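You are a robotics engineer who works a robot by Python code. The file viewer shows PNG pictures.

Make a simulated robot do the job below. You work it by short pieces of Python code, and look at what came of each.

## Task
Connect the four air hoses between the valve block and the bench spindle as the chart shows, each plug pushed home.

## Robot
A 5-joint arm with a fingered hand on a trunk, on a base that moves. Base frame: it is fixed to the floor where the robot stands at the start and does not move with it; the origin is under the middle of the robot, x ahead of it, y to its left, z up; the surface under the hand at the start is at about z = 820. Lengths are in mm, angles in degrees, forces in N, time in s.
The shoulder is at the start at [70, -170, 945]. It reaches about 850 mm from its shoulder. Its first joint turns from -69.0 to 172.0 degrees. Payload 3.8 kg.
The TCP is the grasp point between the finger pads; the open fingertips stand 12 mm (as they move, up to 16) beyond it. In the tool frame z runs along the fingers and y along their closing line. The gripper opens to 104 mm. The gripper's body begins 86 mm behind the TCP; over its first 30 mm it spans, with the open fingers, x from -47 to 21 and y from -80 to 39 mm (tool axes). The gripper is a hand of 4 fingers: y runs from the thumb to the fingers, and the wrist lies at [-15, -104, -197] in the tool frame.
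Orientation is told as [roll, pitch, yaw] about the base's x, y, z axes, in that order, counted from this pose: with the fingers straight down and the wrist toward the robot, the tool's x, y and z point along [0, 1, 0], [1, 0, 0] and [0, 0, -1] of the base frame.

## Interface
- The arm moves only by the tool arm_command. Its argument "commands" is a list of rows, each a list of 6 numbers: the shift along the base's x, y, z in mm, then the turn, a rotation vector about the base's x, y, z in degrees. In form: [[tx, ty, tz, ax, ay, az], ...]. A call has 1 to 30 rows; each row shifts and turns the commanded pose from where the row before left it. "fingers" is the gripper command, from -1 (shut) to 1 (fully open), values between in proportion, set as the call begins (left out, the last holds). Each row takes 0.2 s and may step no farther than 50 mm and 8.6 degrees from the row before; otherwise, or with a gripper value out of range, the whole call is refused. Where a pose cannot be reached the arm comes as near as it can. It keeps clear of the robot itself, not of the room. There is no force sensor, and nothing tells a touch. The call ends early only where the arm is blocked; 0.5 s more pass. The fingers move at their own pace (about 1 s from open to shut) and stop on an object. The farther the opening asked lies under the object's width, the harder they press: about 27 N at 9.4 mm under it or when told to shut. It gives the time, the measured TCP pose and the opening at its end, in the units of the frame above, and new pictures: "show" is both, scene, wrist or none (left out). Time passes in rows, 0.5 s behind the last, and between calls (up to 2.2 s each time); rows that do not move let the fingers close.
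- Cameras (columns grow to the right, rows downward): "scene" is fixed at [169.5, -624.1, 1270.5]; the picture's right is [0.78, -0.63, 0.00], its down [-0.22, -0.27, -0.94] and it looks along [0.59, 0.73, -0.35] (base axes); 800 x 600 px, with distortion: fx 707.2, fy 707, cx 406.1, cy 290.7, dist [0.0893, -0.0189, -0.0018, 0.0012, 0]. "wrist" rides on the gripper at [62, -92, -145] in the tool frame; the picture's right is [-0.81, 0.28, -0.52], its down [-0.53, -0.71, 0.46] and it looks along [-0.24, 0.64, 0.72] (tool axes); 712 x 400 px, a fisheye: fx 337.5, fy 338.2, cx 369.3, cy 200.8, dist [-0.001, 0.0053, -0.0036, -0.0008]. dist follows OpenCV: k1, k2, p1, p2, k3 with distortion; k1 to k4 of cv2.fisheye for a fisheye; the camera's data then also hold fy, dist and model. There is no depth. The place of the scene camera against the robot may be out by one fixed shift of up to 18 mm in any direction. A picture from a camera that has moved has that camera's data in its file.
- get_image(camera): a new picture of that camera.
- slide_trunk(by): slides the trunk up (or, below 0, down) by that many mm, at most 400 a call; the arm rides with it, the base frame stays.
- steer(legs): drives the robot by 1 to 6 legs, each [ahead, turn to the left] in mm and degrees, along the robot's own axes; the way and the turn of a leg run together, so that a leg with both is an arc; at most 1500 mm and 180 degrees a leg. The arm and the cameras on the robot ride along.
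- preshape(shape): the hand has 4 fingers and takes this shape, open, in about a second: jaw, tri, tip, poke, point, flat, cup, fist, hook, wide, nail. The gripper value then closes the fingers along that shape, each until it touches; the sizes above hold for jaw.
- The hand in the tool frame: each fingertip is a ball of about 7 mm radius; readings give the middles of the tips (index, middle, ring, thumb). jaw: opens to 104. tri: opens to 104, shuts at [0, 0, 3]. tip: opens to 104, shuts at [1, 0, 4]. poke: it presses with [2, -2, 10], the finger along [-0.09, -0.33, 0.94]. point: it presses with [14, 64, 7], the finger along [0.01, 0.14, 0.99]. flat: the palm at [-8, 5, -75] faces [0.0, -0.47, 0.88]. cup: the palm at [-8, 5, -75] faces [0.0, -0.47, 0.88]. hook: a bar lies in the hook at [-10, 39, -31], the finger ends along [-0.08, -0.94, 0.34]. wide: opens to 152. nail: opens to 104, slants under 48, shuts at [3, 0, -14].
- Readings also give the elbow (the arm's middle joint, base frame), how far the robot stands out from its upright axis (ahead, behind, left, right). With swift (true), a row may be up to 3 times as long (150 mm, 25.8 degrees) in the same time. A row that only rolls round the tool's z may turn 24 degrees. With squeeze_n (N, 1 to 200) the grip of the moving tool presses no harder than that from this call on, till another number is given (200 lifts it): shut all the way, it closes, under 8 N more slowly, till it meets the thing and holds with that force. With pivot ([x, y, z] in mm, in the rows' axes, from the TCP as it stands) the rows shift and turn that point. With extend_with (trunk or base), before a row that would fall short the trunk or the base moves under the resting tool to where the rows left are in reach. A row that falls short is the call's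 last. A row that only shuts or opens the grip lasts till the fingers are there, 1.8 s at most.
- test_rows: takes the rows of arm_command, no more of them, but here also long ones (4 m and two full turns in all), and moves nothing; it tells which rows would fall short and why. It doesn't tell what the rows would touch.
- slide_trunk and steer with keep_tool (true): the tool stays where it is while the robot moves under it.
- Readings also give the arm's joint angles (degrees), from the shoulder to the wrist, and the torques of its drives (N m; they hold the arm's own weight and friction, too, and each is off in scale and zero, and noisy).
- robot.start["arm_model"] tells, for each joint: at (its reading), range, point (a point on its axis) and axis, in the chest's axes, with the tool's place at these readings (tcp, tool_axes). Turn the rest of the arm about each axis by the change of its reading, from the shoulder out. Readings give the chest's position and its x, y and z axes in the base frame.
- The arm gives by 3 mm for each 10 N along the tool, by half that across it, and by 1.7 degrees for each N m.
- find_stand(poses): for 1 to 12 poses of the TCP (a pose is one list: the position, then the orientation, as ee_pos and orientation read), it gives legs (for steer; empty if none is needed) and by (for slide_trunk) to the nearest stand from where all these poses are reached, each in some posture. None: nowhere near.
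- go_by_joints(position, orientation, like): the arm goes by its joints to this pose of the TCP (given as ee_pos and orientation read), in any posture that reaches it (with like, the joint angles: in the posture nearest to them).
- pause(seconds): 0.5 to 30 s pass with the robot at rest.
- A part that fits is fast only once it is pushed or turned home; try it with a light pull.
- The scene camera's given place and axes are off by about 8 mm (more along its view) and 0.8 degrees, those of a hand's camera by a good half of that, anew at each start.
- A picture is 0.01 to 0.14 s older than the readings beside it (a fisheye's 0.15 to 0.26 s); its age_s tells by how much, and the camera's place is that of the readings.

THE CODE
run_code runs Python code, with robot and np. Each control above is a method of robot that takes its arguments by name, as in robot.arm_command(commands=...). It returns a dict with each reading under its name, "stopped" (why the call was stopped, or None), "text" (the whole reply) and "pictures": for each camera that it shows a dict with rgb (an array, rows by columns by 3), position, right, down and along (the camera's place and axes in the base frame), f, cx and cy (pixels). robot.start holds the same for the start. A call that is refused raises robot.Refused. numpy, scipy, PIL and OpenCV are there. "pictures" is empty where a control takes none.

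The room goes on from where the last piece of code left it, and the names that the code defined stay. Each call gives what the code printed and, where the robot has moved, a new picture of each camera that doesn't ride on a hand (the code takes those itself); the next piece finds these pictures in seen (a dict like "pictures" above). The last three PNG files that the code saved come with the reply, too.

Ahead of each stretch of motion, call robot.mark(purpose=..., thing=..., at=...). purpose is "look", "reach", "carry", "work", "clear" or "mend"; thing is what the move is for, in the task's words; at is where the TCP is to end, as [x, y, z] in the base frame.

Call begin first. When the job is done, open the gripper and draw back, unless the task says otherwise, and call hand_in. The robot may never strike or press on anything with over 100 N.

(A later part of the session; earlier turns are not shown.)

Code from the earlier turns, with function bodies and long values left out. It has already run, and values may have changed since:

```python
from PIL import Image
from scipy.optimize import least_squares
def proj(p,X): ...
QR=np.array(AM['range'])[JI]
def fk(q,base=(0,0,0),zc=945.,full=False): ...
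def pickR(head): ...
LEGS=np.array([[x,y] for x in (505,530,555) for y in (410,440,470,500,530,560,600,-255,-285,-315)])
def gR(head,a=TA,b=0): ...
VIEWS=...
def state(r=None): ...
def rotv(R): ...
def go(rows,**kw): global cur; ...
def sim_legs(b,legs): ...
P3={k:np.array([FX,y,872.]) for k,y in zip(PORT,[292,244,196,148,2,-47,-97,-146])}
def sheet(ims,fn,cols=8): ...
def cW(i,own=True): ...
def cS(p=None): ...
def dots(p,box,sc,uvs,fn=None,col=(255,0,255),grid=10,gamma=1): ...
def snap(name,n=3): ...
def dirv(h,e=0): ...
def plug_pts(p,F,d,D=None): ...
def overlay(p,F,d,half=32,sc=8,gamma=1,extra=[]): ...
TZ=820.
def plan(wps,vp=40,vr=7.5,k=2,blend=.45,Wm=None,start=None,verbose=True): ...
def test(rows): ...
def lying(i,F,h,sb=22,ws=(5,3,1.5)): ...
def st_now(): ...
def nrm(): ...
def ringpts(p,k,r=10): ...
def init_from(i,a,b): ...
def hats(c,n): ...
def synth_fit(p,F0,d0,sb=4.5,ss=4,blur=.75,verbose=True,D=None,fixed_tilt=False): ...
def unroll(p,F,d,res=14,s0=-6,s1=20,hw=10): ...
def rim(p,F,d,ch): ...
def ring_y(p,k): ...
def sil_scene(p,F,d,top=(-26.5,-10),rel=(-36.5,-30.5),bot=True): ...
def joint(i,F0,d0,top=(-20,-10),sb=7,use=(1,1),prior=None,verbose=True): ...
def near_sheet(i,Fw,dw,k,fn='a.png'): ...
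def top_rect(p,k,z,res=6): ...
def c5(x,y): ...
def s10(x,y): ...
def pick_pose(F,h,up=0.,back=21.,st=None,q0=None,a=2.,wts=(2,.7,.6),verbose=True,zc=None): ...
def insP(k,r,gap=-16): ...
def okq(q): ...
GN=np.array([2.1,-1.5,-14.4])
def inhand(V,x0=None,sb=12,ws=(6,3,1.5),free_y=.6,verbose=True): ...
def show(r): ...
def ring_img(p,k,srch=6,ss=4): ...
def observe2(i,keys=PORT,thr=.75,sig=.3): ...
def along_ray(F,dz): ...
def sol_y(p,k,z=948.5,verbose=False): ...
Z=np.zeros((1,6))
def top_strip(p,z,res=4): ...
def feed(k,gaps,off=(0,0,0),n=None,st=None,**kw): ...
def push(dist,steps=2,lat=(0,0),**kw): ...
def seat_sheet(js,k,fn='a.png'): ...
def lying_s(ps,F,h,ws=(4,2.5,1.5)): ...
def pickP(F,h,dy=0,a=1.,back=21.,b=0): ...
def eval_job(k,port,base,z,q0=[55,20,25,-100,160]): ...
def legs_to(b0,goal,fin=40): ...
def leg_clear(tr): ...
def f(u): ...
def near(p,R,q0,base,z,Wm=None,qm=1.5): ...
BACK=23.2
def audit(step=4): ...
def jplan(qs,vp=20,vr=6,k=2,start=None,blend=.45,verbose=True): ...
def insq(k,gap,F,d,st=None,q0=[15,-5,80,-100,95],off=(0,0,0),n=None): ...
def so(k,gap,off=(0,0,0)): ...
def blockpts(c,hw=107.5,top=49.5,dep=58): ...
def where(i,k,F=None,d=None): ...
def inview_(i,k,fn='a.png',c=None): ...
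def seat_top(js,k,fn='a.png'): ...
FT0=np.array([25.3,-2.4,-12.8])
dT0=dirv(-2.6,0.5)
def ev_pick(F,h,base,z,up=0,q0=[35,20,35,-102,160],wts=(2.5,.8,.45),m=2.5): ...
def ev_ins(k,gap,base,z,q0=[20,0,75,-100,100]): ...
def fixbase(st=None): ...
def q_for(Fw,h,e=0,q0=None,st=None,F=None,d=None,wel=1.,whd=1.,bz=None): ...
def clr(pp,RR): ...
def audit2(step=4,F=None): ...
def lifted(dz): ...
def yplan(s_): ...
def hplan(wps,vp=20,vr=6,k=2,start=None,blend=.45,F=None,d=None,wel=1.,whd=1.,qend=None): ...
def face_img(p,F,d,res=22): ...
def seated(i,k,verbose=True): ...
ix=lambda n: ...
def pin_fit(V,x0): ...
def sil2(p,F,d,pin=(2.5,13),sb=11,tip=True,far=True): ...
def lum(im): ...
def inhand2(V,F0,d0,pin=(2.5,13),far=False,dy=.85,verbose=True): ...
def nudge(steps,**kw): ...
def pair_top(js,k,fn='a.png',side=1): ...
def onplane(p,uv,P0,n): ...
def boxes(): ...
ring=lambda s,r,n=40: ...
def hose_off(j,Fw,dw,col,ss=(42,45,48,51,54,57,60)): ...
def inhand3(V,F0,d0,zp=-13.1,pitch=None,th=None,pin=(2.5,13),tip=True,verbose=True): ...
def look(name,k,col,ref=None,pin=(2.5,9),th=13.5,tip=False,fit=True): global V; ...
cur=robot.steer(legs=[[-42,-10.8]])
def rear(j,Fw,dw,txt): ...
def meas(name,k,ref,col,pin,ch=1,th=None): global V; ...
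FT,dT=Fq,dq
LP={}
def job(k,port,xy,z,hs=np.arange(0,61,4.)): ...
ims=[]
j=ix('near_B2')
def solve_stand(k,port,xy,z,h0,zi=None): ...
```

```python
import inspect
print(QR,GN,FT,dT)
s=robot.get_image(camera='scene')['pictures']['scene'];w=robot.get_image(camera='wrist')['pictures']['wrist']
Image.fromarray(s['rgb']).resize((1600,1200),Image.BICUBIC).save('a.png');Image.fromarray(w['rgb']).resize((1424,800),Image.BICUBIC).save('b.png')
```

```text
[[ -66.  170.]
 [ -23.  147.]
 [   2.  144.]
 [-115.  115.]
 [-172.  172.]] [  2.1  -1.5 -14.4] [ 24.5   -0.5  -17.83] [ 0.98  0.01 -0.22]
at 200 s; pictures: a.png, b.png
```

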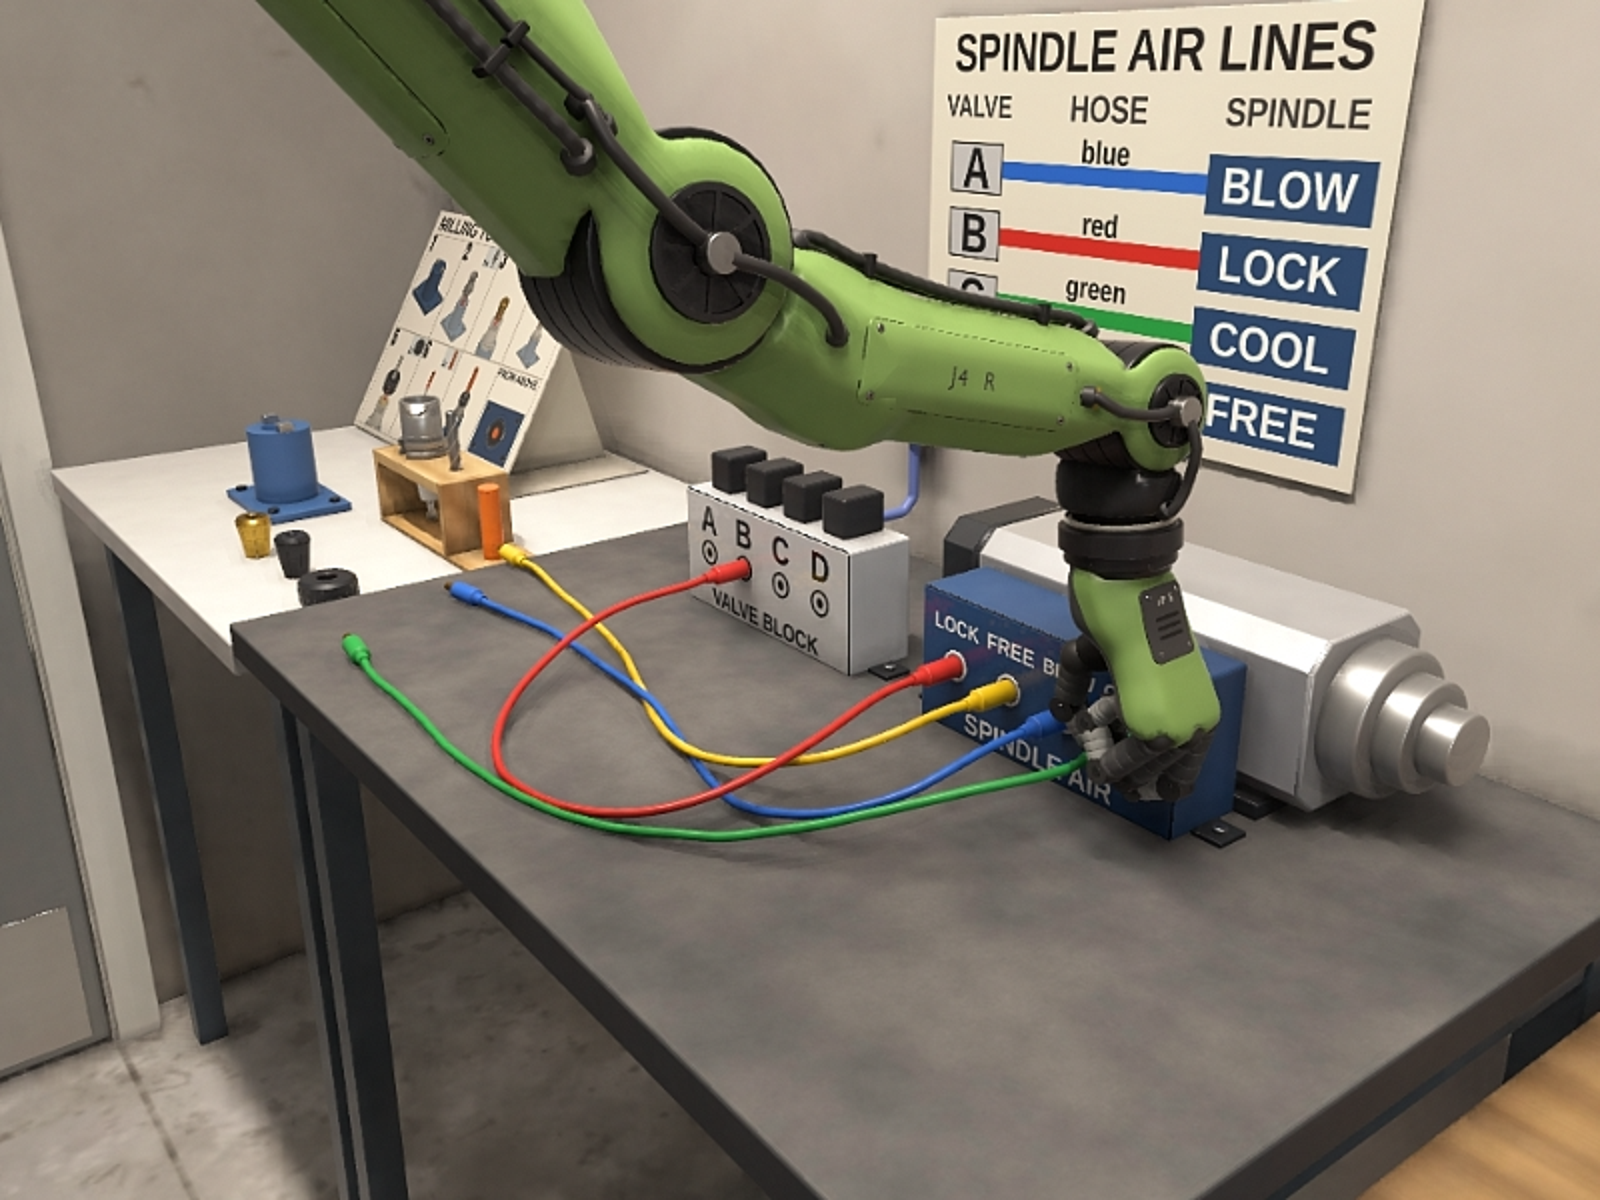

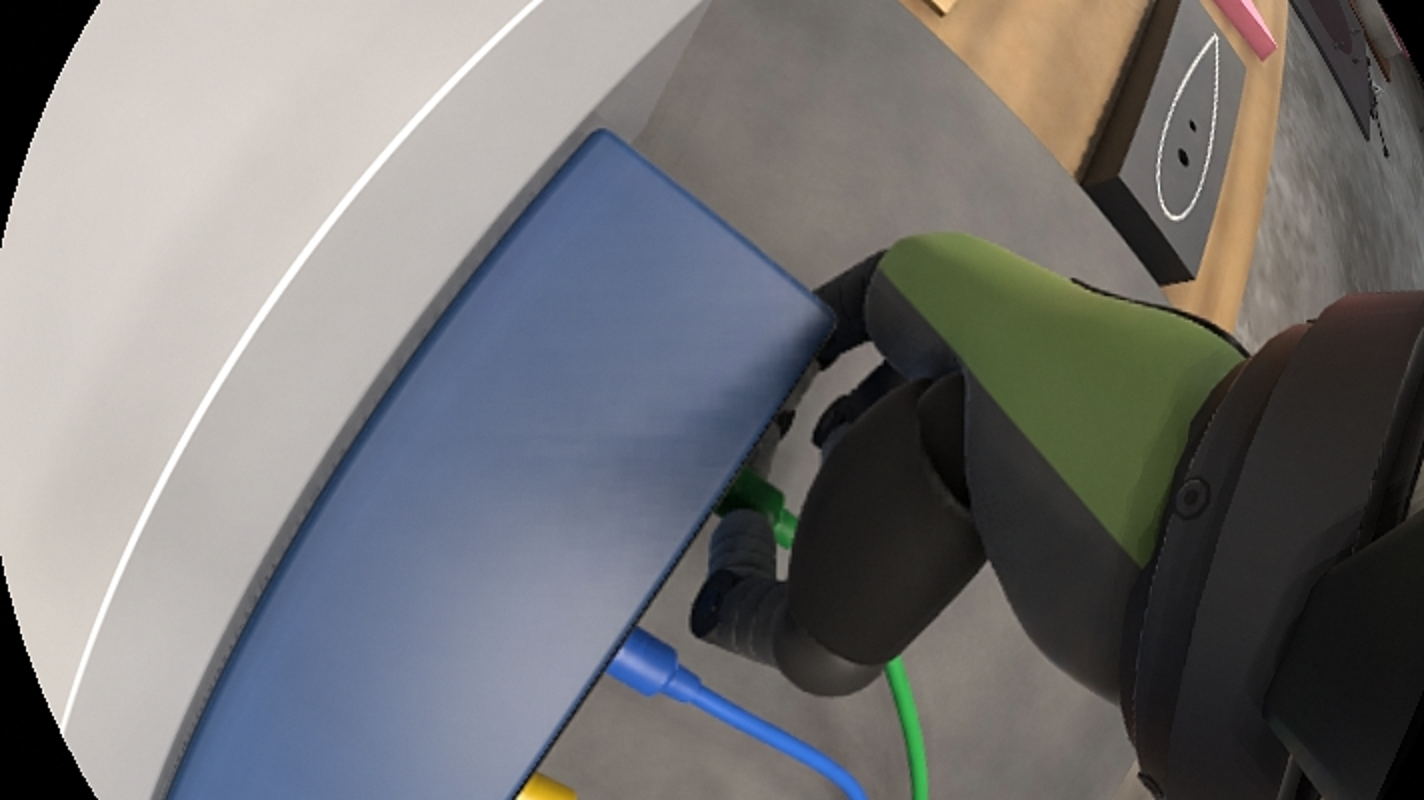

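```python
FT=FT0.copy();dT=dT0.copy()
for xy in [(100,540),(130,540),(100,570),(130,570),(160,570),(100,600),(130,600),(160,600),(130,630),(160,630)]:
    for z in (1260,1300,1340):
        e,h,qp,c,c2,cl=solve_stand('g','C',xy,z,12)
        print(xy,z,'pick %.1f h %.1f'%(e,h),qp.round(),'ins %.1f/%.1f roll %.0f/%.0f'%(c[0],c2[0],c[1],c2[1]),c[2].round(),c2[2].round(),'clear %.0f'%cl)
```

```text
(100, 540) 1260 pick 0.6 h 14.6 [-18.  22. 128. -78.  39.] ins 0.0/0.0 roll 11/19 [  32.   31.   68. -105.   90.] [ 52.  30.  35. -90.  84.] clear 87
(100, 540) 1300 pick 1.7 h 14.4 [-19.  20. 121. -68.  37.] ins 0.0/0.6 roll 12/22 [ 32.  30.  62. -98.  91.] [ 57.  29.  18. -76.  84.] clear 88
(100, 540) 1340 pick 2.6 h 12.1 [-18.  16. 112. -60.  30.] ins 0.0/6.6 roll 16/21 [ 35.  26.  51. -89.  90.] [ 53.  26.  18. -66.  86.] clear 97
(130, 540) 1260 pick 2.5 h 3.5 [-15.   7. 128. -77.  16.] ins 0.0/0.0 roll 20/26 [  37.   21.   68. -106.   84.] [ 55.  19.  35. -91.  81.] clear 94
(130, 540) 1300 pick 2.5 h 11.5 [-22.  17. 124. -67.  31.] ins 0.0/0.0 roll 13/19 [  28.   28.   70. -102.   91.] [ 45.  26.  42. -89.  86.] clear 70
(130, 540) 1340 pick 3.0 h 6.1 [-19.   9. 114. -59.  20.] ins 0.0/2.8 roll 19/25 [ 34.  22.  57. -92.  88.] [ 55.  21.  18. -71.  83.] clear 87
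(100, 570) 1260 pick 0.1 h 4.7 [-11.  13. 124. -78.  24.] ins 0.0/5.9 roll 20/25 [ 44.  24.  54. -98.  82.] [ 63.  22.  18. -75.  79.] clear 118
(100, 570) 1300 pick 0.2 h 8.3 [-15.  17. 118. -69.  30.] ins 0.0/6.8 roll 17/22 [ 40.  26.  51. -93.  85.] [ 57.  25.  18. -69.  82.] clear 106
(100, 570) 1340 pick 0.9 h 7.7 [-15.  15. 111. -61.  27.] ins 0.0/12.0 roll 19/21 [ 42.  24.  40. -83.  85.] [ 53.  24.  18. -60.  84.] clear 108
(130, 570) 1260 pick 0.3 h 3.9 [-15.  13. 128. -77.  23.] ins 0.0/0.0 roll 18/25 [  37.   24.   66. -104.   83.] [ 58.  22.  28. -86.  79.] clear 91
(130, 570) 1300 pick 0.8 h 5.0 [-18.  13. 121. -68.  24.] ins 0.0/1.5 roll 18/25 [ 35.  24.  61. -97.  85.] [ 59.  23.  18. -76.  80.] clear 88
(130, 570) 1340 pick 1.4 h 2.7 [-17.  10. 113. -60.  19.] ins 0.0/7.6 roll 21/24 [ 39.  21.  49. -88.  83.] [ 54.  20.  18. -65.  82.] clear 95
(160, 570) 1260 pick 1.6 h -6.3 [-14.  -0. 128. -77.   4.] ins 0.0/0.0 roll 26/31 [  41.   14.   64. -104.   78.] [ 62.  13.  24. -86.  76.] clear 68
(160, 570) 1300 pick 1.2 h 2.1 [-21.  11. 124. -67.  20.] ins 0.0/0.0 roll 18/24 [  32.   22.   69. -101.   84.] [ 49.  20.  39. -88.  81.] clear 67
(160, 570) 1340 pick 1.6 h -2.0 [-19.   5. 115. -59.  11.] ins 0.0/3.4 roll 23/27 [ 36.  17.  56. -91.  82.] [ 56.  16.  18. -70.  79.] clear 72
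(100, 600) 1260 pick 0.2 h -6.2 [ -4.   4. 118. -78.   8.] ins 1.1/17.0 roll 30/27 [ 64.  15.  18. -81.  74.] [ 63.  14.  18. -63.  78.] clear 131
(100, 600) 1300 pick 0.2 h -5.2 [ -6.   5. 112. -69.   9.] ins 3.6/20.1 roll 28/25 [ 60.  16.  18. -74.  76.] [ 58.  14.  18. -55.  79.] clear 131
(100, 600) 1340 pick 0.2 h -3.4 [ -8.   6. 106. -61.  12.] ins 6.4/23.5 roll 26/24 [ 55.  17.  18. -66.  78.] [ 53.  15.  18. -46.  82.] clear 132
(130, 600) 1260 pick 0.2 h -7.6 [ -8.   3. 122. -78.   6.] ins 0.0/10.3 roll 28/28 [ 52.  14.  42. -94.  75.] [ 64.  13.  18. -71.  76.] clear 100
(130, 600) 1300 pick 0.2 h -6.7 [-10.   4. 116. -69.   8.] ins 0.0/13.2 roll 28/27 [ 52.  15.  34. -86.  75.] [ 59.  13.  18. -63.  78.] clear 100
(130, 600) 1340 pick 0.2 h -4.4 [-12.   6. 110. -61.  11.] ins 0.0/16.0 roll 27/25 [ 54.  17.  22. -75.  76.] [ 54.  15.  18. -55.  80.] clear 102
(160, 600) 1260 pick 0.2 h -9.6 [-12.   1. 126. -77.   3.] ins 0.0/4.4 roll 27/30 [  46.   14.   55. -100.   74.] [ 64.  12.  18. -78.  74.] clear 68
(160, 600) 1300 pick 0.2 h -9.0 [-14.   2. 120. -69.   4.] ins 0.0/7.3 roll 27/29 [ 45.  14.  49. -93.  75.] [ 60.  12.  18. -70.  75.] clear 69
(160, 600) 1340 pick 0.2 h -5.9 [-16.   5. 113. -60.   9.] ins 0.0/9.2 roll 25/26 [ 42.  16.  45. -86.  77.] [ 55.  14.  18. -64.  77.] clear 71
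(130, 630) 1260 pick 0.4 h -16.8 [ -2.  -4. 117. -78.  -6.] ins 5.4/21.1 roll 32/28 [ 64.   8.  18. -77.  71.] [ 62.   6.  18. -58.  74.] clear 96
(130, 630) 1300 pick 0.7 h -15.7 [ -5.  -3. 111. -69.  -3.] ins 7.7/24.1 roll 30/27 [ 60.   9.  18. -70.  72.] [ 58.   7.  18. -50.  75.] clear 97
(130, 630) 1340 pick 0.5 h -19.0 [ -4.  -6. 102. -61.  -8.] ins 15.4/31.2 roll 29/27 [ 56.   5.  18. -57.  73.] [ 53.   4.  18. -37.  76.] clear 92
(160, 630) 1260 pick 0.5 h -19.8 [ -6.  -7. 120. -78. -10.] ins 1.1/16.0 roll 34/30 [ 65.   6.  18. -82.  69.] [ 63.   4.  18. -65.  73.] clear 63
(160, 630) 1300 pick 0.9 h -18.1 [ -8.  -4. 115. -69.  -7.] ins 2.8/18.3 roll 32/28 [ 61.   7.  18. -76.  70.] [ 59.   5.  18. -58.  73.] clear 65
(160, 630) 1340 pick 1.1 h -17.9 [ -9.  -4. 107. -61.  -6.] ins 6.7/23.1 roll 30/27 [ 56.   7.  18. -67.  71.] [ 54.   6.  18. -47.  74.] clear 66
at 200 s; pictures: none, as the robot has not moved
```

```python
for xy in [(110,555),(110,570),(130,570),(130,585),(150,585),(110,585)]:
  for z in (1270,):
    for h in (6,10,14,18,22):
        b=(*xy,h);a=ev_pick(*LP['g'],b,z,q0=[-20,20,120,-70,35]);c=ev_ins('C',40,b,z,q0=[25,25,65,-100,100]);c2=ev_ins('C',-22,b,z,q0=c[2])
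        print(b,z,'pick %.1f'%a[0],a[1].round(1),a[2].round(),'ins %.1f/%.1f roll %.0f/%.0f'%(c[0],c2[0],c[1],c2[1]),c[2].round(),c2[2].round(),'clear %.0f'%leg_clear([b]))
```

```text
(110, 555, 6) 1270 pick 1.1 [ 0.   0.8 -1.9] [-14.  13. 124. -75.  24.] ins 0.0/2.2 roll 19/26 [  39.   24.   60. -100.   84.] [ 62.  23.  18. -78.  80.] clear 106
(110, 555, 10) 1270 pick 0.6 [ 0.   0.4 -1. ] [-17.  18. 126. -75.  32.] ins 0.0/0.0 roll 14/23 [  35.   28.   65. -102.   87.] [ 58.  26.  25. -83.  81.] clear 92
(110, 555, 14) 1270 pick 0.1 [ 0.   0.1 -0.2] [-21.  24. 127. -75.  41.] ins 0.0/0.0 roll 10/18 [  30.   32.   68. -103.   90.] [ 49.  30.  37. -89.  84.] clear 76
(110, 555, 18) 1270 pick 0.3 [-0.  -0.2  0.4] [-25.  30. 129. -74.  51.] ins 0.0/0.0 roll 5/13 [  26.   36.   72. -104.   94.] [ 43.  34.  44. -92.  87.] clear 59
(110, 555, 22) 1270 pick 0.4 [-0.1 -0.3  0.6] [-30.  37. 130. -73.  62.] ins 0.0/0.0 roll -0/8 [  21.   40.   74. -105.   98.] [ 38.  38.  49. -94.  90.] clear 40
(110, 570, 6) 1270 pick 0.0 [ 0.  0. -0.] [-14.  15. 124. -76.  27.] ins 0.0/3.2 roll 18/25 [ 40.  25.  58. -99.  84.] [ 61.  24.  18. -77.  79.] clear 104
(110, 570, 10) 1270 pick 0.5 [-0.  -0.4  0.9] [-17.  21. 126. -75.  35.] ins 0.0/0.5 roll 14/24 [  35.   29.   63. -101.   86.] [ 61.  28.  18. -79.  79.] clear 89
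(110, 570, 14) 1270 pick 1.0 [-0.1 -0.8  1.7] [-21.  27. 127. -75.  45.] ins 0.0/0.0 roll 9/18 [  30.   33.   67. -102.   90.] [ 51.  31.  33. -87.  83.] clear 73
(110, 570, 18) 1270 pick 1.4 [-0.2 -1.   2.3] [-26.  33. 128. -74.  55.] ins 0.0/0.0 roll 4/13 [  26.   37.   70. -103.   93.] [ 44.  35.  42. -90.  86.] clear 54
(110, 570, 22) 1270 pick 1.5 [-0.3 -1.   2.4] [-32.  40. 129. -73.  66.] ins 0.0/0.0 roll -1/7 [  20.   41.   73. -104.   97.] [ 38.  39.  47. -92.  90.] clear 34
(130, 570, 6) 1270 pick 0.2 [ 0.   0.2 -0.4] [-18.  16. 127. -75.  28.] ins 0.0/0.0 roll 16/23 [  35.   26.   67. -103.   85.] [ 55.  24.  31. -87.  80.] clear 84
(130, 570, 10) 1270 pick 0.1 [-0.  -0.1  0.2] [-21.  22. 128. -74.  37.] ins 0.0/0.0 roll 12/19 [  30.   30.   71. -104.   88.] [ 48.  28.  41. -91.  83.] clear 70
(130, 570, 14) 1270 pick 0.3 [-0.  -0.3  0.6] [-25.  28. 130. -73.  46.] ins 0.0/0.0 roll 7/14 [  26.   34.   74. -105.   91.] [ 42.  32.  48. -93.  86.] clear 53
(130, 570, 18) 1270 pick 0.3 [-0.  -0.2  0.5] [-31.  35. 131. -72.  57.] ins 0.0/0.0 roll 2/9 [  21.   38.   77. -106.   95.] [ 37.  36.  53. -95.  89.] clear 35
(130, 570, 22) 1270 pick 0.5 [ 0.1  0.2 -0.8] [-37.  44. 131. -68.  69.] ins 0.0/0.0 roll -4/4 [  16.   42.   79. -107.  100.] [ 31.  40.  57. -97.  92.] clear 16
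(130, 585, 6) 1270 pick 0.8 [-0.  -0.6  1.4] [-18.  19. 127. -75.  31.] ins 0.0/0.0 roll 15/24 [  35.   27.   65. -101.   84.] [ 58.  25.  25. -83.  78.] clear 83
(130, 585, 10) 1270 pick 1.2 [-0.1 -0.9  2.1] [-22.  25. 128. -74.  40.] ins 0.0/0.0 roll 11/18 [  31.   31.   69. -102.   87.] [ 49.  29.  38. -89.  81.] clear 67
(130, 585, 14) 1270 pick 1.4 [-0.2 -1.1  2.4] [-26.  31. 129. -73.  50.] ins 0.0/0.0 roll 6/14 [  26.   35.   73. -103.   91.] [ 43.  33.  46. -92.  85.] clear 50
(130, 585, 18) 1270 pick 1.3 [-0.2 -0.9  2.2] [-32.  38. 130. -71.  61.] ins 0.0/0.0 roll 1/9 [  21.   39.   75. -104.   95.] [ 37.  37.  51. -94.  88.] clear 31
(130, 585, 22) 1270 pick 0.1 [-0.  -0.   0.2] [-40.  48. 131. -67.  74.] ins 0.0/0.0 roll -5/3 [  15.   43.   77. -105.  100.] [ 32.  41.  55. -95.  92.] clear 10
(150, 585, 6) 1270 pick 0.5 [-0.  -0.4  0.9] [-22.  20. 129. -74.  32.] ins 0.0/0.0 roll 13/20 [  31.   28.   72. -104.   85.] [ 47.  26.  44. -92.  81.] clear 63
(150, 585, 10) 1270 pick 0.7 [-0.1 -0.5  1.1] [-26.  26. 131. -72.  42.] ins 0.0/0.0 roll 9/15 [  26.   32.   76. -105.   89.] [ 42.  29.  51. -95.  84.] clear 47
(150, 585, 14) 1270 pick 0.5 [-0.1 -0.3  0.8] [-31.  33. 132. -71.  52.] ins 0.0/0.0 roll 4/11 [  21.   36.   79. -106.   93.] [ 37.  33.  56. -96.  87.] clear 30
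(150, 585, 18) 1270 pick 0.4 [ 0.1  0.2 -0.7] [-37.  42. 132. -67.  64.] ins 0.0/0.0 roll -1/6 [  16.   40.   81. -107.   97.] [ 31.  37.  60. -98.  90.] clear 12
(150, 585, 22) 1270 pick 3.8 [ 1.4 -0.1 -3.7] [-44.  52. 132. -64.  76.] ins 0.0/0.0 roll -7/0 [  11.   44.   83. -108.  102.] [ 26.  41.  63. -99.  94.] clear -8
(110, 585, 6) 1270 pick 1.0 [-0.1 -0.8  1.8] [-14.  18. 124. -76.  30.] ins 0.0/4.3 roll 17/24 [ 40.  26.  57. -98.  83.] [ 61.  25.  18. -75.  79.] clear 103
(110, 585, 10) 1270 pick 1.6 [-0.1 -1.3  2.8] [-18.  23. 125. -76.  38.] ins 0.0/1.6 roll 13/23 [ 36.  30.  62. -99.  86.] [ 60.  29.  18. -77.  79.] clear 87
(110, 585, 14) 1270 pick 2.2 [-0.2 -1.6  3.6] [-22.  30. 127. -75.  48.] ins 0.0/0.0 roll 8/18 [  31.   34.   66. -100.   89.] [ 53.  32.  28. -83.  81.] clear 69
(110, 585, 18) 1270 pick 2.6 [-0.3 -1.9  4.2] [-27.  36. 128. -75.  58.] ins 0.0/0.0 roll 3/12 [  25.   38.   69. -101.   93.] [ 45.  36.  38. -88.  85.] clear 50
(110, 585, 22) 1270 pick 2.6 [-0.6 -1.7  4. ] [-33.  44. 129. -72.  70.] ins 0.0/0.0 roll -2/7 [  20.   42.   71. -102.   97.] [ 39.  40.  45. -90.  89.] clear 29
at 200 s; pictures: none, as the robot has not moved
```

```python
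GST=(130,570,9);GZ=1275
a=ev_pick(*LP['g'],GST,GZ,up=25,q0=[-20,20,120,-70,35]);print(a);qT=a[2]
p,R,q,b,z=state();Fw=p+R@FT;d_=R@dT;hd=np.degrees(np.arctan2(d_[1],d_[0]));print(Fw,hd)
q1=q_for(Fw-14*R[:,2]-4*nrm(),hd,0);q2=q_for(Fw-34*R[:,2]-14*nrm()+[0,0,6],hd,0,q0=q1);q3=q_for(Fw+[-70,10,100],hd+8,0,q0=q2)
rows=jplan([q1,q2,q3,qT],vp=30,vr=7);audit2(5);test(rows)
```

```text
(np.float64(0.5701951239806641), array([-0.04, -0.44,  0.98]), array([-19.15,  20.95, 131.54, -79.17,  35.06]))
[ 794.81 -145.67  870.22] 5.0552687281673885
q_for [ 31.4   8.1  48.3 -80.   83.3] err [ 0. -0. -0.  0. -0.]
q_for [ 27.9   9.3  58.7 -86.8  83.2] err [ 0. -0. -0.  0. -0.]
q_for [  16.8    9.1   89.3 -105.1   77. ] err [ 0. -0. -0. -0. -0.]
rows 15
[ 769. -142.  858.] pin [ 811. -145.  870.] head 5 el -0 roll 31 [ 34.   7.  42. -76.  83.] low 840 (15, 'spb', 2)
[ 768. -145.  862.] pin [ 810. -147.  874.] head 5 el -0 roll 31 [ 33.   8.  44. -77.  83.] low 844 (16, 'spb', 2)
[ 767. -147.  867.] pin [ 809. -150.  878.] head 5 el -0 roll 30 [ 32.   8.  46. -79.  83.] low 849 (18, 'spb', 0)
[ 764. -153.  876.] pin [ 805. -155.  888.] head 5 el 0 roll 30 [ 30.   8.  51. -82.  83.] low 859 (21, 'spb', 0)
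[ 762. -154.  880.] pin [ 804. -157.  892.] head 5 el 0 roll 30 [ 30.   9.  53. -83.  83.] low 863 (23, 'spb', 0)
[ 760. -157.  886.] pin [ 801. -159.  898.] head 5 el 0 roll 29 [ 29.   9.  56. -85.  83.] low 869 (25, 'spb', 0)
[ 750. -157.  903.] pin [ 792. -158.  914.] head 6 el 0 roll 29 [ 26.   9.  63. -90.  82.] low 886 (34, 'spb', 0)
[ 740. -152.  916.] pin [ 781. -152.  928.] head 8 el 0 roll 29 [ 24.   9.  70. -94.  81.] low 900 (43, 'spb', 2)
[ 721. -145.  937.] pin [ 762. -143.  949.] head 11 el 0 roll 28 [ 20.   9.  80. -99.  79.] low 920 (59, 'spb', 2)
[ 673. -155.  955.] pin [ 712. -142.  970.] head 25 el 4 roll 23 [  9.  12.  99. -99.  67.] low 943 (101, 'spb', 2)
[ 637. -170.  964.] pin [ 669. -146.  981.] head 42 el 5 roll 14 [ -2.  15. 111. -92.  55.] low 959 (131, 'spb', 2)
[ 601. -172.  987.] pin [ 621. -138. 1002.] head 60 el 3 roll 5 [-13.  19. 124. -84.  43.] low 989 (167, 'spb', 2)
[ 579. -167. 1007.] pin [ 592. -128. 1020.] head 71 el 0 roll -0 [-19.  21. 132. -79.  35.] low 1013 (195, 'spb', 2)
every row is in reach
fingertips at the last pose, as now bent (base frame): [[588.0, -167.0, 1021.0], [570.0, -175.0, 1068.0], [562.0, -190.0, 1075.0], [565.0, -160.0, 1025.0]]
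at 200 s; pictures: scene
```

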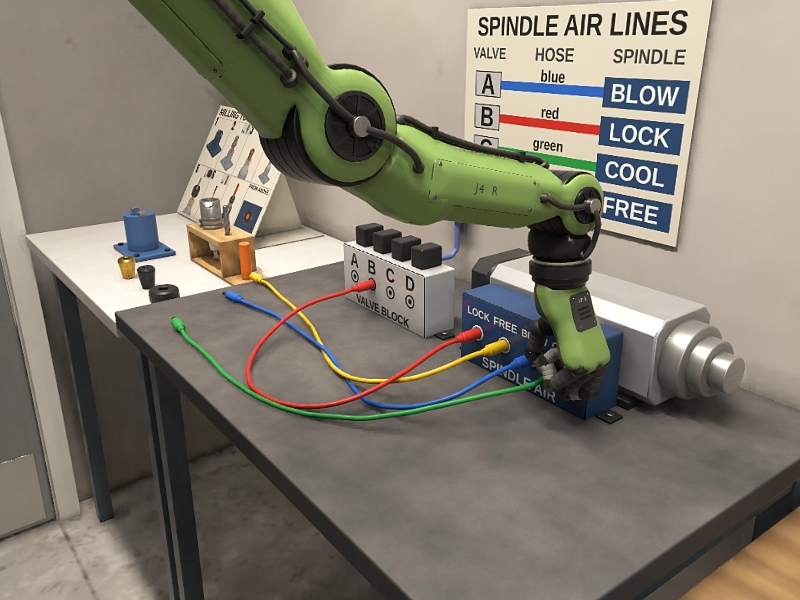

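```python
robot.mark(purpose='clear',thing='green hose plug in COOL',at=plan.last['dense'][-1][0].round().tolist())
go(np.vstack([Z,rows]),fingers=-1+2*25/104,squeeze_n=12)
V=snap('afterCOOL');Image.fromarray(V['p']['rgb']).resize((1424,800),Image.BICUBIC).save('b.png')
ps=cS(V['s'])
ims=[]
for k in ('LOCK','FREE','BLOW','COOL','B'):
    u=proj(ps,P3[k]-15*nrm());ims.append(dots(ps,(u[0]-22,u[1]-16,u[0]+22,u[1]+16),14,[plug_pts(ps,P3[k],nrm())],gamma=.7))
sheet(ims,'a.png',3)
```

```text
t 204.5 stop None p [574.9, -166.5, 1009.3] o [0.4, -0.1, -21.8] w 26.1 tips [[1.5, 20.1, -14.3], [1.4, -20.2, -15.4]] 
 q [-19.5  21.2 131.6 -78.9  35.1] tau [ 1.64  4.6   5.92  0.33 -0.12] chest [210.3, 87.9, 1446.1] base [211.4, 90.1, 0.1]
 NOTE ["joints allow a turn about the tool's z of: [0.0, 0.0]"]
at 205 s; pictures: scene, b.png, a.png
```

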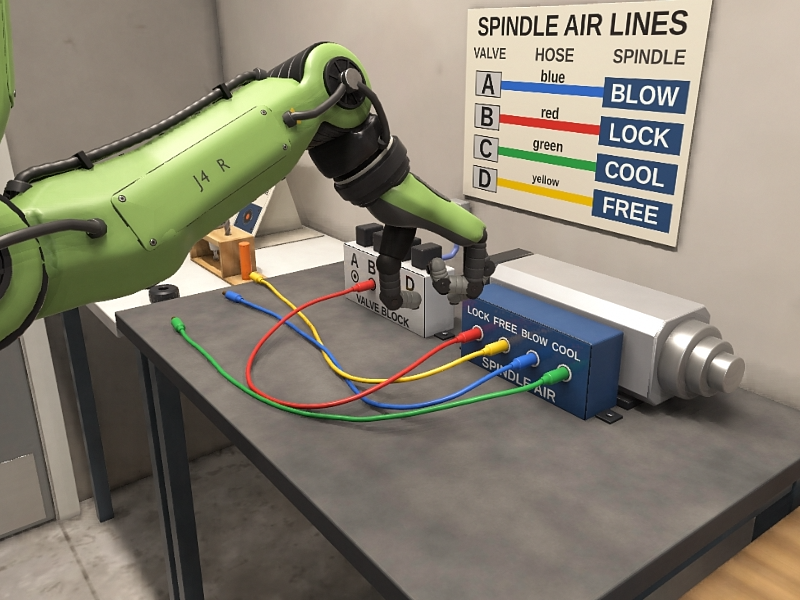

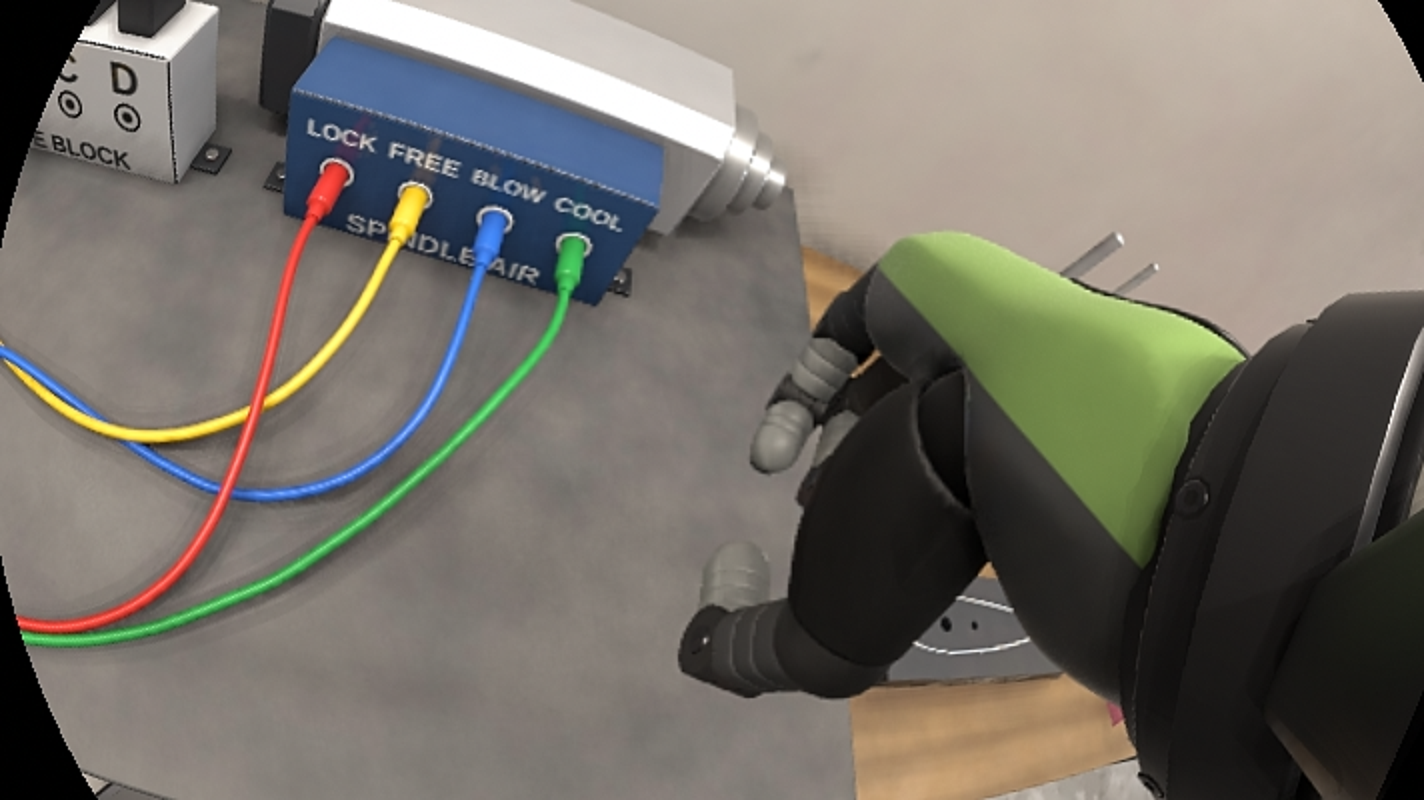

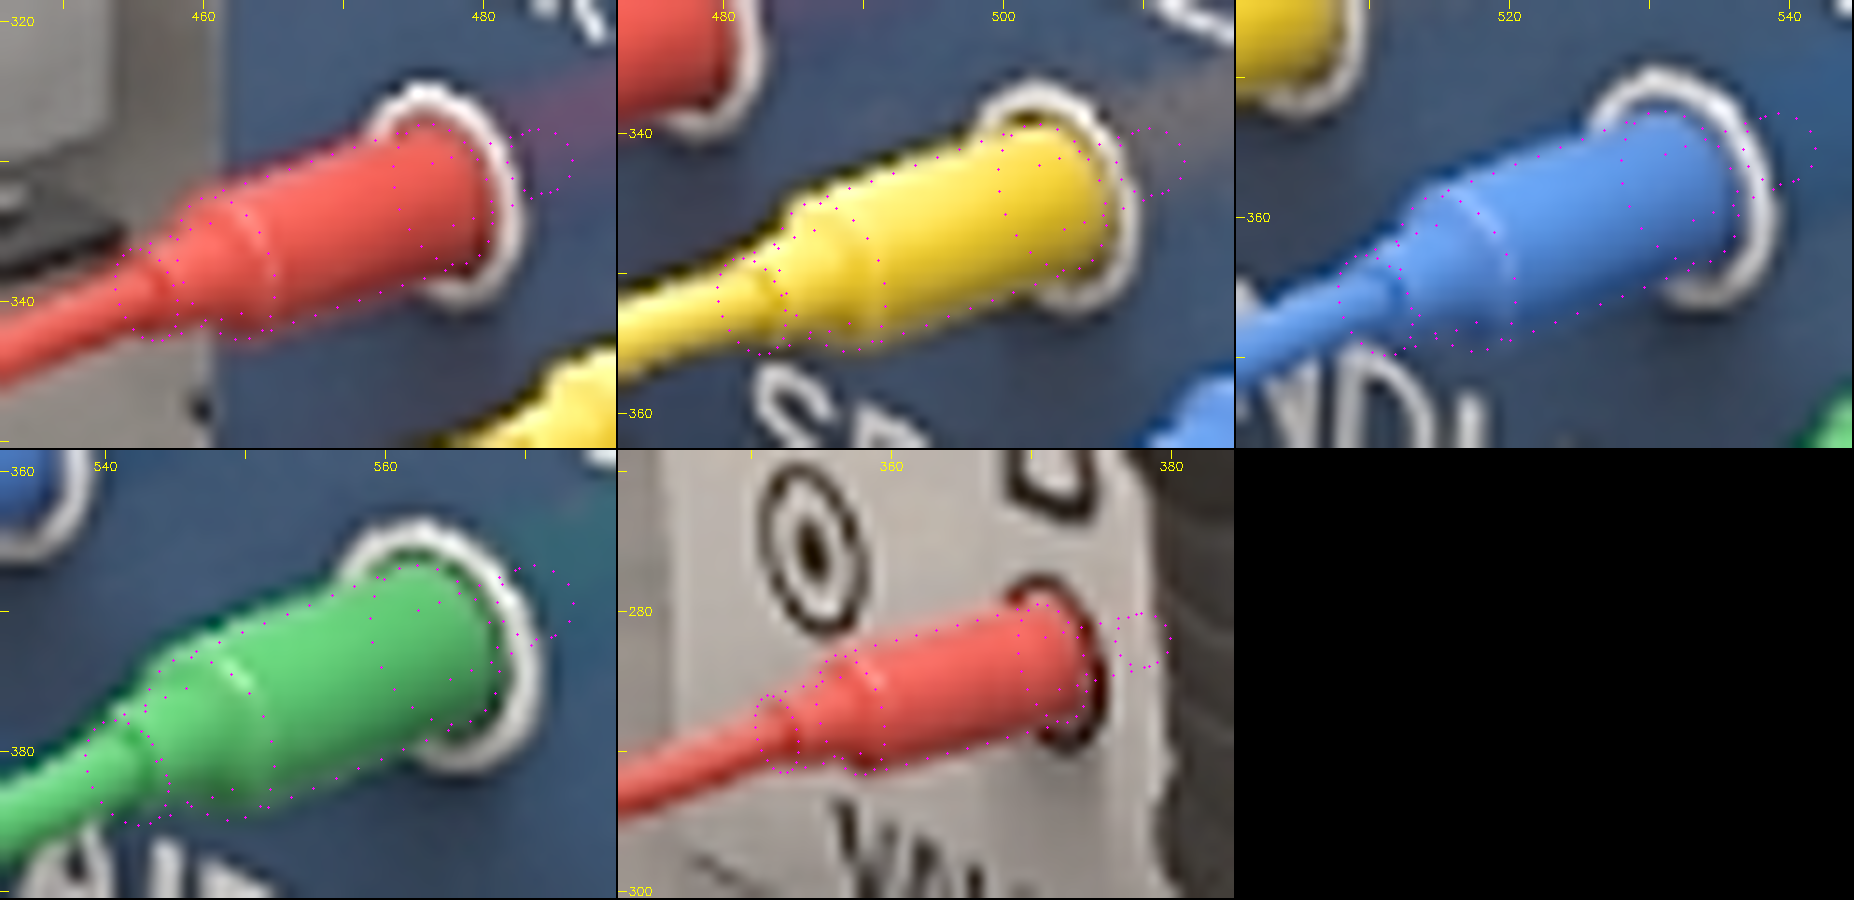

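```python
from scipy.optimize import minimize
def route(b0,goal,inits,cl=45,xmin=20):
    best=None
    def tr_(y): return sim_legs(b0,y.reshape(-1,2))
    def cost(y): L=y.reshape(-1,2);return np.sqrt(L[:,0]**2+(L[:,1]*7)**2+1).sum()
    def lc(tr):
        c,s=np.cos(np.radians(tr[:,2]))[:,None],np.sin(np.radians(tr[:,2]))[:,None];dx=LEGS[None,:,0]-tr[:,:1];dy=LEGS[None,:,1]-tr[:,1:2]
        e=np.stack([np.abs(c*dx+s*dy)-272,np.abs(-s*dx+c*dy)-309],-1);return (np.linalg.norm(np.maximum(e,0),axis=-1)+np.minimum(e.max(-1),0)).min(1)
    for y0 in inits:
        o=minimize(cost,np.array(y0,float).ravel(),method='SLSQP',constraints=[dict(type='eq',fun=lambda y:(tr_(y)[-1]-goal)*[1,1,5]),dict(type='ineq',fun=lambda y:np.r_[lc(tr_(y))[::3]-cl,tr_(y)[::5,0]-xmin])],options=dict(maxiter=120))
        tr=tr_(o.x);print(o.success,o.fun.round(),o.x.reshape(-1,2).round(1).tolist(),'end',tr[-1].round(1),'clear',lc(tr).min().round(),'xmin',tr[:,0].min().round())
        if o.success and (best is None or o.fun<best[0]): best=(o.fun,o.x.reshape(-1,2))
    return best[1] if best else None
b0=cur['robot x, y, heading']
L=route(b0,np.array(GST,float),[[[-150,0],[0,80],[400,0],[60,-70]],[[-150,-20],[-100,-60],[-380,0],[0,90]],[[-200,-80],[-300,0],[0,90]],[[-150,40],[400,50],[100,-80]],[[-150,0],[0,85],[480,0],[0,-76]]])
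```

```text
False 1921.0 [[-266.7, 109.4], [73.5, -4.9], [455.1, -21.8], [191.4, -73.4]] end [153.1 554.1   9.4] clear 12.0 xmin 20.0
False 3696.0 [[-296.5, 113.3], [26.1, -187.4], [-758.8, -24.2], [106.7, 107.5]] end [103.7 573.1   9.3] clear 29.0 xmin 20.0
False 1912.0 [[-412.9, -123.8], [-126.9, 70.6], [-10.5, 63.0]] end [ 39.5 509.9   9.9] clear 28.0 xmin 20.0
False 1865.0 [[-286.9, 111.0], [383.1, -27.4], [315.3, -74.2]] end [226.5 478.3   9.4] clear -9.0 xmin 20.0
False 2063.0 [[-341.9, 107.0], [119.5, -18.0], [458.9, 1.9], [199.6, -82.0]] end [137.2 570.2   9. ] clear 26.0 xmin 19.0
at 205 s; pictures: none, as the robot has not moved
```

```python
def lc(tr):
    c,s=np.cos(np.radians(tr[:,2]))[:,None],np.sin(np.radians(tr[:,2]))[:,None];dx=LEGS[None,:,0]-tr[:,:1];dy=LEGS[None,:,1]-tr[:,1:2]
    e=np.stack([np.abs(c*dx+s*dy)-272,np.abs(-s*dx+c*dy)-309],-1);return (np.linalg.norm(np.maximum(e,0),axis=-1)+np.minimum(e.max(-1),0)).min(1)
def chord(h,t): return dirv(h+t/2)[:2]*np.sinc(t/360)
def simv(b,legs):
    x=np.array(b[:2],float);h=b[2];out=[];s=np.linspace(0,1,25)[1:]
    for a,t in legs:
        ang=np.radians(h+t*s/2);P=x+(a*s*np.sinc(t*s/360))[:,None]*np.c_[np.cos(ang),np.sin(ang)];out.append(np.c_[P,h+t*s]);x=P[-1];h+=t
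    return np.vstack(out)
res=[]
for a in range(-40,-301,-20):
  for t1 in range(50,121,5):
    for t2 in range(-30,31,5):
      for f in (0,40,70,100):
        h1=b0[2]+t1;h2=h1+t2;t3=GST[2]-h2
        r_=np.array(GST[:2])-f*dirv(GST[2])[:2]-b0[:2]-a*chord(b0[2],t1);de=np.linalg.solve(np.c_[chord(h1,t2),chord(h2,t3)],r_)
        if de[1]<-1: continue
        L=[[a,t1],[de[0],t2],[de[1],t3]]+([[f,0]] if f else []);tr=simv(b0,L);c=lc(tr)[3:].min()
        if c>=32: res.append((sum(np.hypot(x,7*y)+60 for x,y in L),c,tr[:,0].min(),np.round(L).tolist()))
res.sort()
for r_ in res[:12]: print(np.round(r_[:3]),r_[3])
print([ (np.round(r_[:3]),r_[3]) for r_ in res if r_[2]>0][:5])
```

```text
[1980.   35.  -10.] [[-300.0, 75.0], [487.0, 25.0], [229.0, -91.0]]
[1986.   34.   11.] [[-280.0, 80.0], [485.0, 20.0], [224.0, -91.0]]
[1993.   39.   -1.] [[-280.0, 75.0], [450.0, 30.0], [261.0, -96.0]]
[1996.   33.   13.] [[-260.0, 85.0], [481.0, 15.0], [220.0, -91.0]]
[1997.   39.   -3.] [[-300.0, 80.0], [477.0, 20.0], [251.0, -91.0]]
[1999.   37.    3.] [[-260.0, 80.0], [450.0, 25.0], [253.0, -96.0]]
[2002.   35.    9.] [[-300.0, 85.0], [511.0, 10.0], [216.0, -86.0]]
[2004.   44.  -16.] [[-300.0, 75.0], [438.0, 30.0], [291.0, -96.0]]
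[2007.   38.   -0.] [[-280.0, 85.0], [475.0, 15.0], [245.0, -91.0]]
[2008.   36.    6.] [[-240.0, 85.0], [448.0, 20.0], [247.0, -96.0]]
[2009.   34.   10.] [[-220.0, 80.0], [428.0, 30.0], [251.0, -101.0]]
[2009.   33.   15.] [[-240.0, 90.0], [476.0, 10.0], [218.0, -91.0]]
[(array([1986.,   34.,   11.]), [[-280.0, 80.0], [485.0, 20.0], [224.0, -91.0]]), (array([1996.,   33.,   13.]), [[-260.0, 85.0], [481.0, 15.0], [220.0, -91.0]]), (array([1999.,   37.,    3.]), [[-260.0, 80.0], [450.0, 25.0], [253.0, -96.0]]), (array([2002.,   35.,    9.]), [[-300.0, 85.0], [511.0, 10.0], [216.0, -86.0]]), (array([2008.,   36.,    6.]), [[-240.0, 85.0], [448.0, 20.0], [247.0, -96.0]])]
at 205 s; pictures: none, as the robot has not moved
```

```python
seenb=[]
for v in VIEWS:
    b_=tuple(np.round(v['r']['robot x, y, heading'],-0))
    if not seenb or np.abs(np.array(b_)-seenb[-1]).max()>3: seenb.append(np.array(b_));print(v['name'],b_)
res=[]
for a in range(-100,-261,-20):
  for t1 in range(0,61,10):
   for t0 in range(20,101,5):
    for t2 in range(-20,31,10):
        h0=b0[2]+t1;h1=h0+t0;h2=h1+t2;t3=GST[2]-h2
        r_=np.array(GST[:2])-b0[:2]-a*chord(b0[2],t1);de=np.linalg.solve(np.c_[chord(h1,t2),chord(h2,t3)],r_)
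        if de[1]<-1: continue
        L=[[a,t1],[0,t0],[de[0],t2],[de[1],t3]];tr=simv(b0,L);c=lc(tr)[3:].min()
        if c>=40 and tr[:,0].min()>0 and tr[:,1].min()>20: res.append((sum(np.hypot(x,7*y)+60 for x,y in L),c,tr[:,0].min(),np.round(L).tolist()))
res.sort()
for r_ in res[:8]: print(np.round(r_[:3]),r_[3])
```

```text
start (np.float64(0.0), np.float64(3.0), np.float64(0.0))
left (np.float64(115.0), np.float64(506.0), np.float64(5.0))
pre_rL2 (np.float64(60.0), np.float64(480.0), np.float64(33.0))
right (np.float64(226.0), np.float64(89.0), np.float64(5.0))
after_LOCK (np.float64(224.0), np.float64(92.0), np.float64(-0.0))
hi_bR (np.float64(253.0), np.float64(90.0), np.float64(11.0))
hi_gR (np.float64(211.0), np.float64(90.0), np.float64(0.0))
at 205 s; pictures: none, as the robot has not moved
```

```python
Gw=LP['g'][0]-BACK*dirv(LP['g'][1])
robot.mark(purpose='reach',thing='green hose, valve-end plug',at=[round(Gw[0]),round(Gw[1]),814])
cur=robot.steer(legs=[[-260.,80.],[450.,25.]]);show(cur)
b0=cur['robot x, y, heading'];print(simv([211.4,90.1,.1],[[-260,80],[450,25]])[-1])
for f in (0,30,60):
    t3=GST[2]-b0[2];r_=np.array(GST[:2])-f*dirv(GST[2])[:2]-b0[:2];de=np.linalg.solve(np.c_[chord(b0[2],0),chord(b0[2],t3)],r_);L=[[de[0],0],[de[1],t3],[f,0]];print(np.round(L,1).tolist(),lc(simv(b0,L)).min())
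```

```text
t 211.0 stop None p [170.2, 798.2, 1008.6] o [0.4, 0.1, 82.3] w 26.1 tips [[1.5, 20.1, -14.3], [1.4, -20.2, -15.4]] 
 q [-19.5  21.1 131.6 -79.   35.2] tau [ 1.88  5.05  5.76  0.33 -0.15] chest [13.3, 381.5, 1446.1] base [14.9, 383.4, 104.7]
 NOTE ['cut short: leg 1']
[  8.03 381.88 105.1 ]
[[7.7, 0.0], [241.1, -95.7], [0.0, 0.0]] 34.73561634161791
[[37.7, 0.0], [195.7, -95.7], [30.0, 0.0]] 53.85085026692725
[[67.7, 0.0], [150.4, -95.7], [60.0, 0.0]] 71.89268041931544
at 211 s; pictures: scene
```

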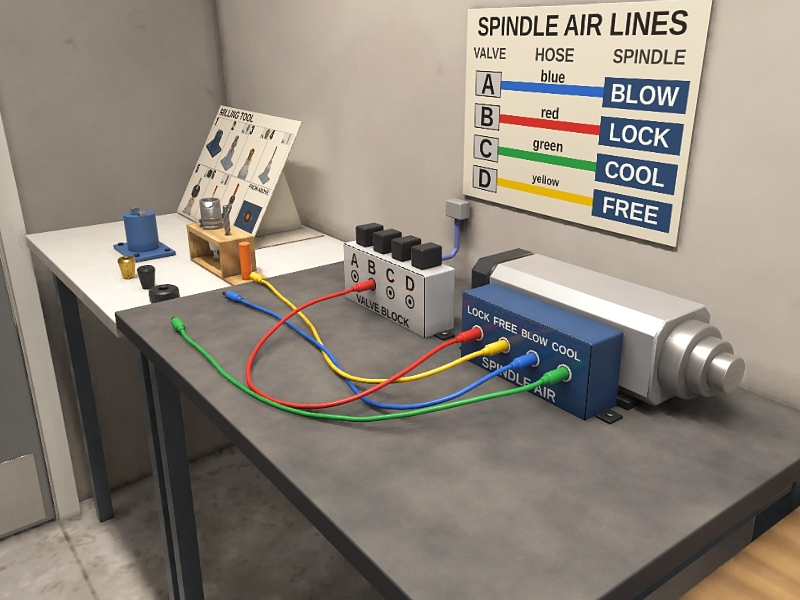

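```python
print(cur['text']);print({k:v for k,v in cur.items() if k not in ('text','pictures')})
w=robot.get_image(camera='wrist')['pictures']['wrist'];Image.fromarray(w['rgb']).resize((1424,800),Image.BICUBIC).save('b.png')
```

```text
time_s: 211.0
ee_pos: [170.2, 798.2, 1008.6]
orientation: [0.4, 0.1, 82.3]
width: 26.1
shape: nail
fingertips: [[1.5, 20.1, -14.3], [-8.5, -4.4, -46.9], [-24.4, -6.5, -56.1], [1.4, -20.2, -15.4]]
joint angles: [-19.5, 21.1, 0.0, 131.6, 0.0, -79.0, 35.2]
joint torques: [1.88, 5.05, 0.17, 5.76, -0.11, 0.33, -0.15]
elbow: [297.9, 444.5, 1137.0]
trunk travel left (down, up): [-898.0, 42.0]
robot x, y, heading: [14.9, 383.4, 104.7]
stands out: [428.0, 272.0, 309.0, 358.0]
chest position: [13.3, 381.5, 1446.1]
chest axes: [[-0.2486, 0.9686, -0.001], [-0.9686, -0.2486, 0.0001], [-0.0001, 0.001, 1.0]]
cut short: leg 1
{'stopped': None, 'time_s': 211.0, 'ee_pos': [170.2, 798.2, 1008.6], 'orientation': [0.4, 0.1, 82.3], 'width': 26.1, 'shape': 'nail', 'fingertips': [[1.5, 20.1, -14.3], [-8.5, -4.4, -46.9], [-24.4, -6.5, -56.1], [1.4, -20.2, -15.4]], 'joint angles': [-19.5, 21.1, 0.0, 131.6, 0.0, -79.0, 35.2], 'joint torques': [1.88, 5.05, 0.17, 5.76, -0.11, 0.33, -0.15], 'elbow': [297.9, 444.5, 1137.0], 'trunk travel left (down, up)': [-898.0, 42.0], 'robot x, y, heading': [14.9, 383.4, 104.7], 'stands out': [428.0, 272.0, 309.0, 358.0], 'chest position': [13.3, 381.5, 1446.1], 'chest axes': [[-0.2486, 0.9686, -0.001], [-0.9686, -0.2486, 0.0001], [-0.0001, 0.001, 1.0]], 'cut short': 'leg 1'}
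at 211 s; pictures: b.png
```

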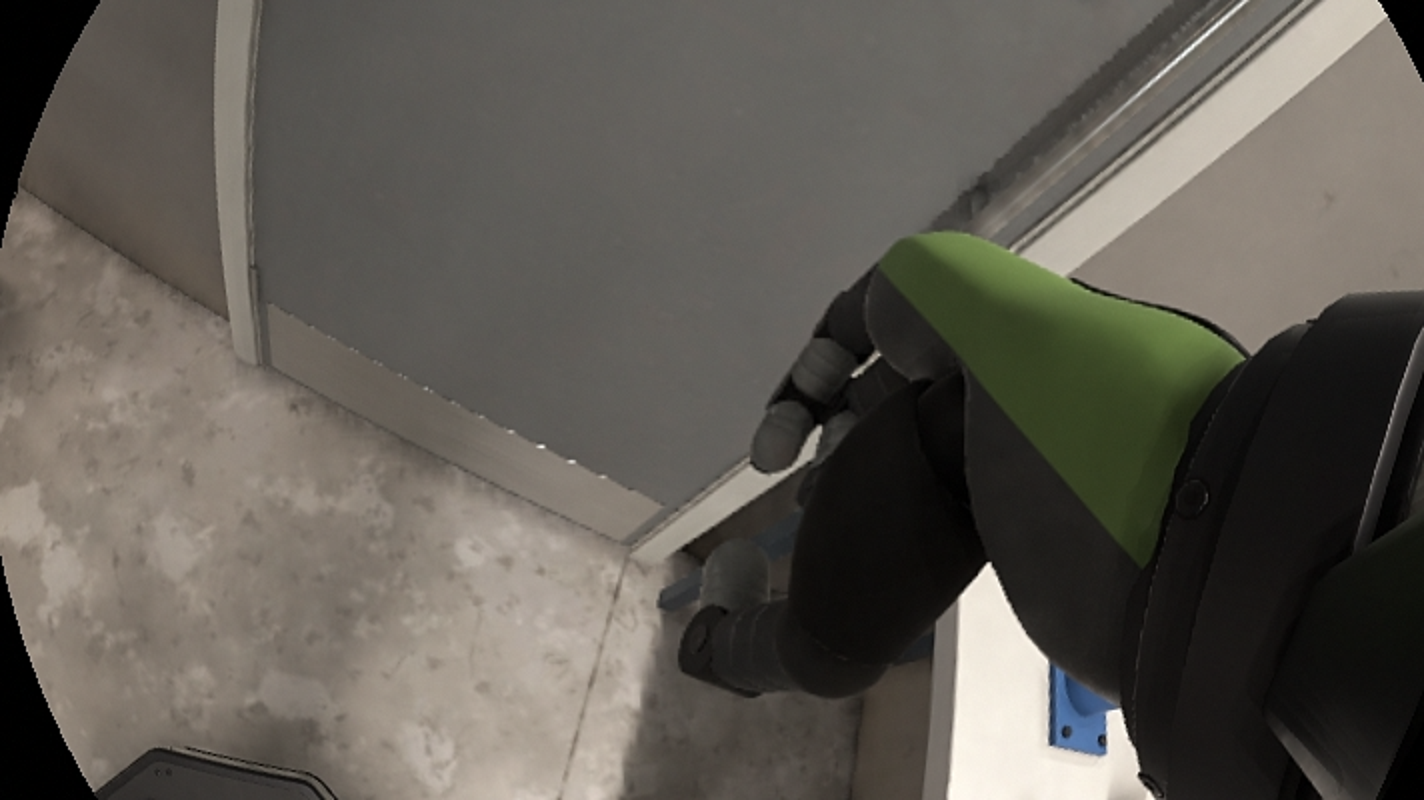

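```python
cur=robot.steer(legs=[[38.,0.],[196.,-95.7],[30.,0.]]);show(cur)
V=snap('hi_gL');Image.fromarray(V['p']['rgb']).resize((1424,800),Image.BICUBIC).save('b.png')
F,h=lying(-1,*LP['g']);print(F,h)
sheet([overlay(cW(-1),F,dirv(h),half=26,sc=12,gamma=.7)],'a.png',1)
```

```text
t 217.1 stop None p [521.2, 351.9, 1009.0] o [0.4, -0.1, -15.1] w 26.1 tips [[1.5, 20.1, -14.3], [1.4, -20.2, -15.4]] 
 q [-19.5  21.1 131.5 -79.   35.2] tau [ 1.63  4.72  5.79  0.44 -0.1 ] chest [128.3, 561.7, 1445.1] base [127.9, 561.0, 7.3]
 NOTE ['cut short: leg 2']
fit [533.01 399.35  80.73] rms px 0.22
[533.01 399.35 827.  ] 80.72730715035445
at 217 s; pictures: scene, b.png, a.png
```

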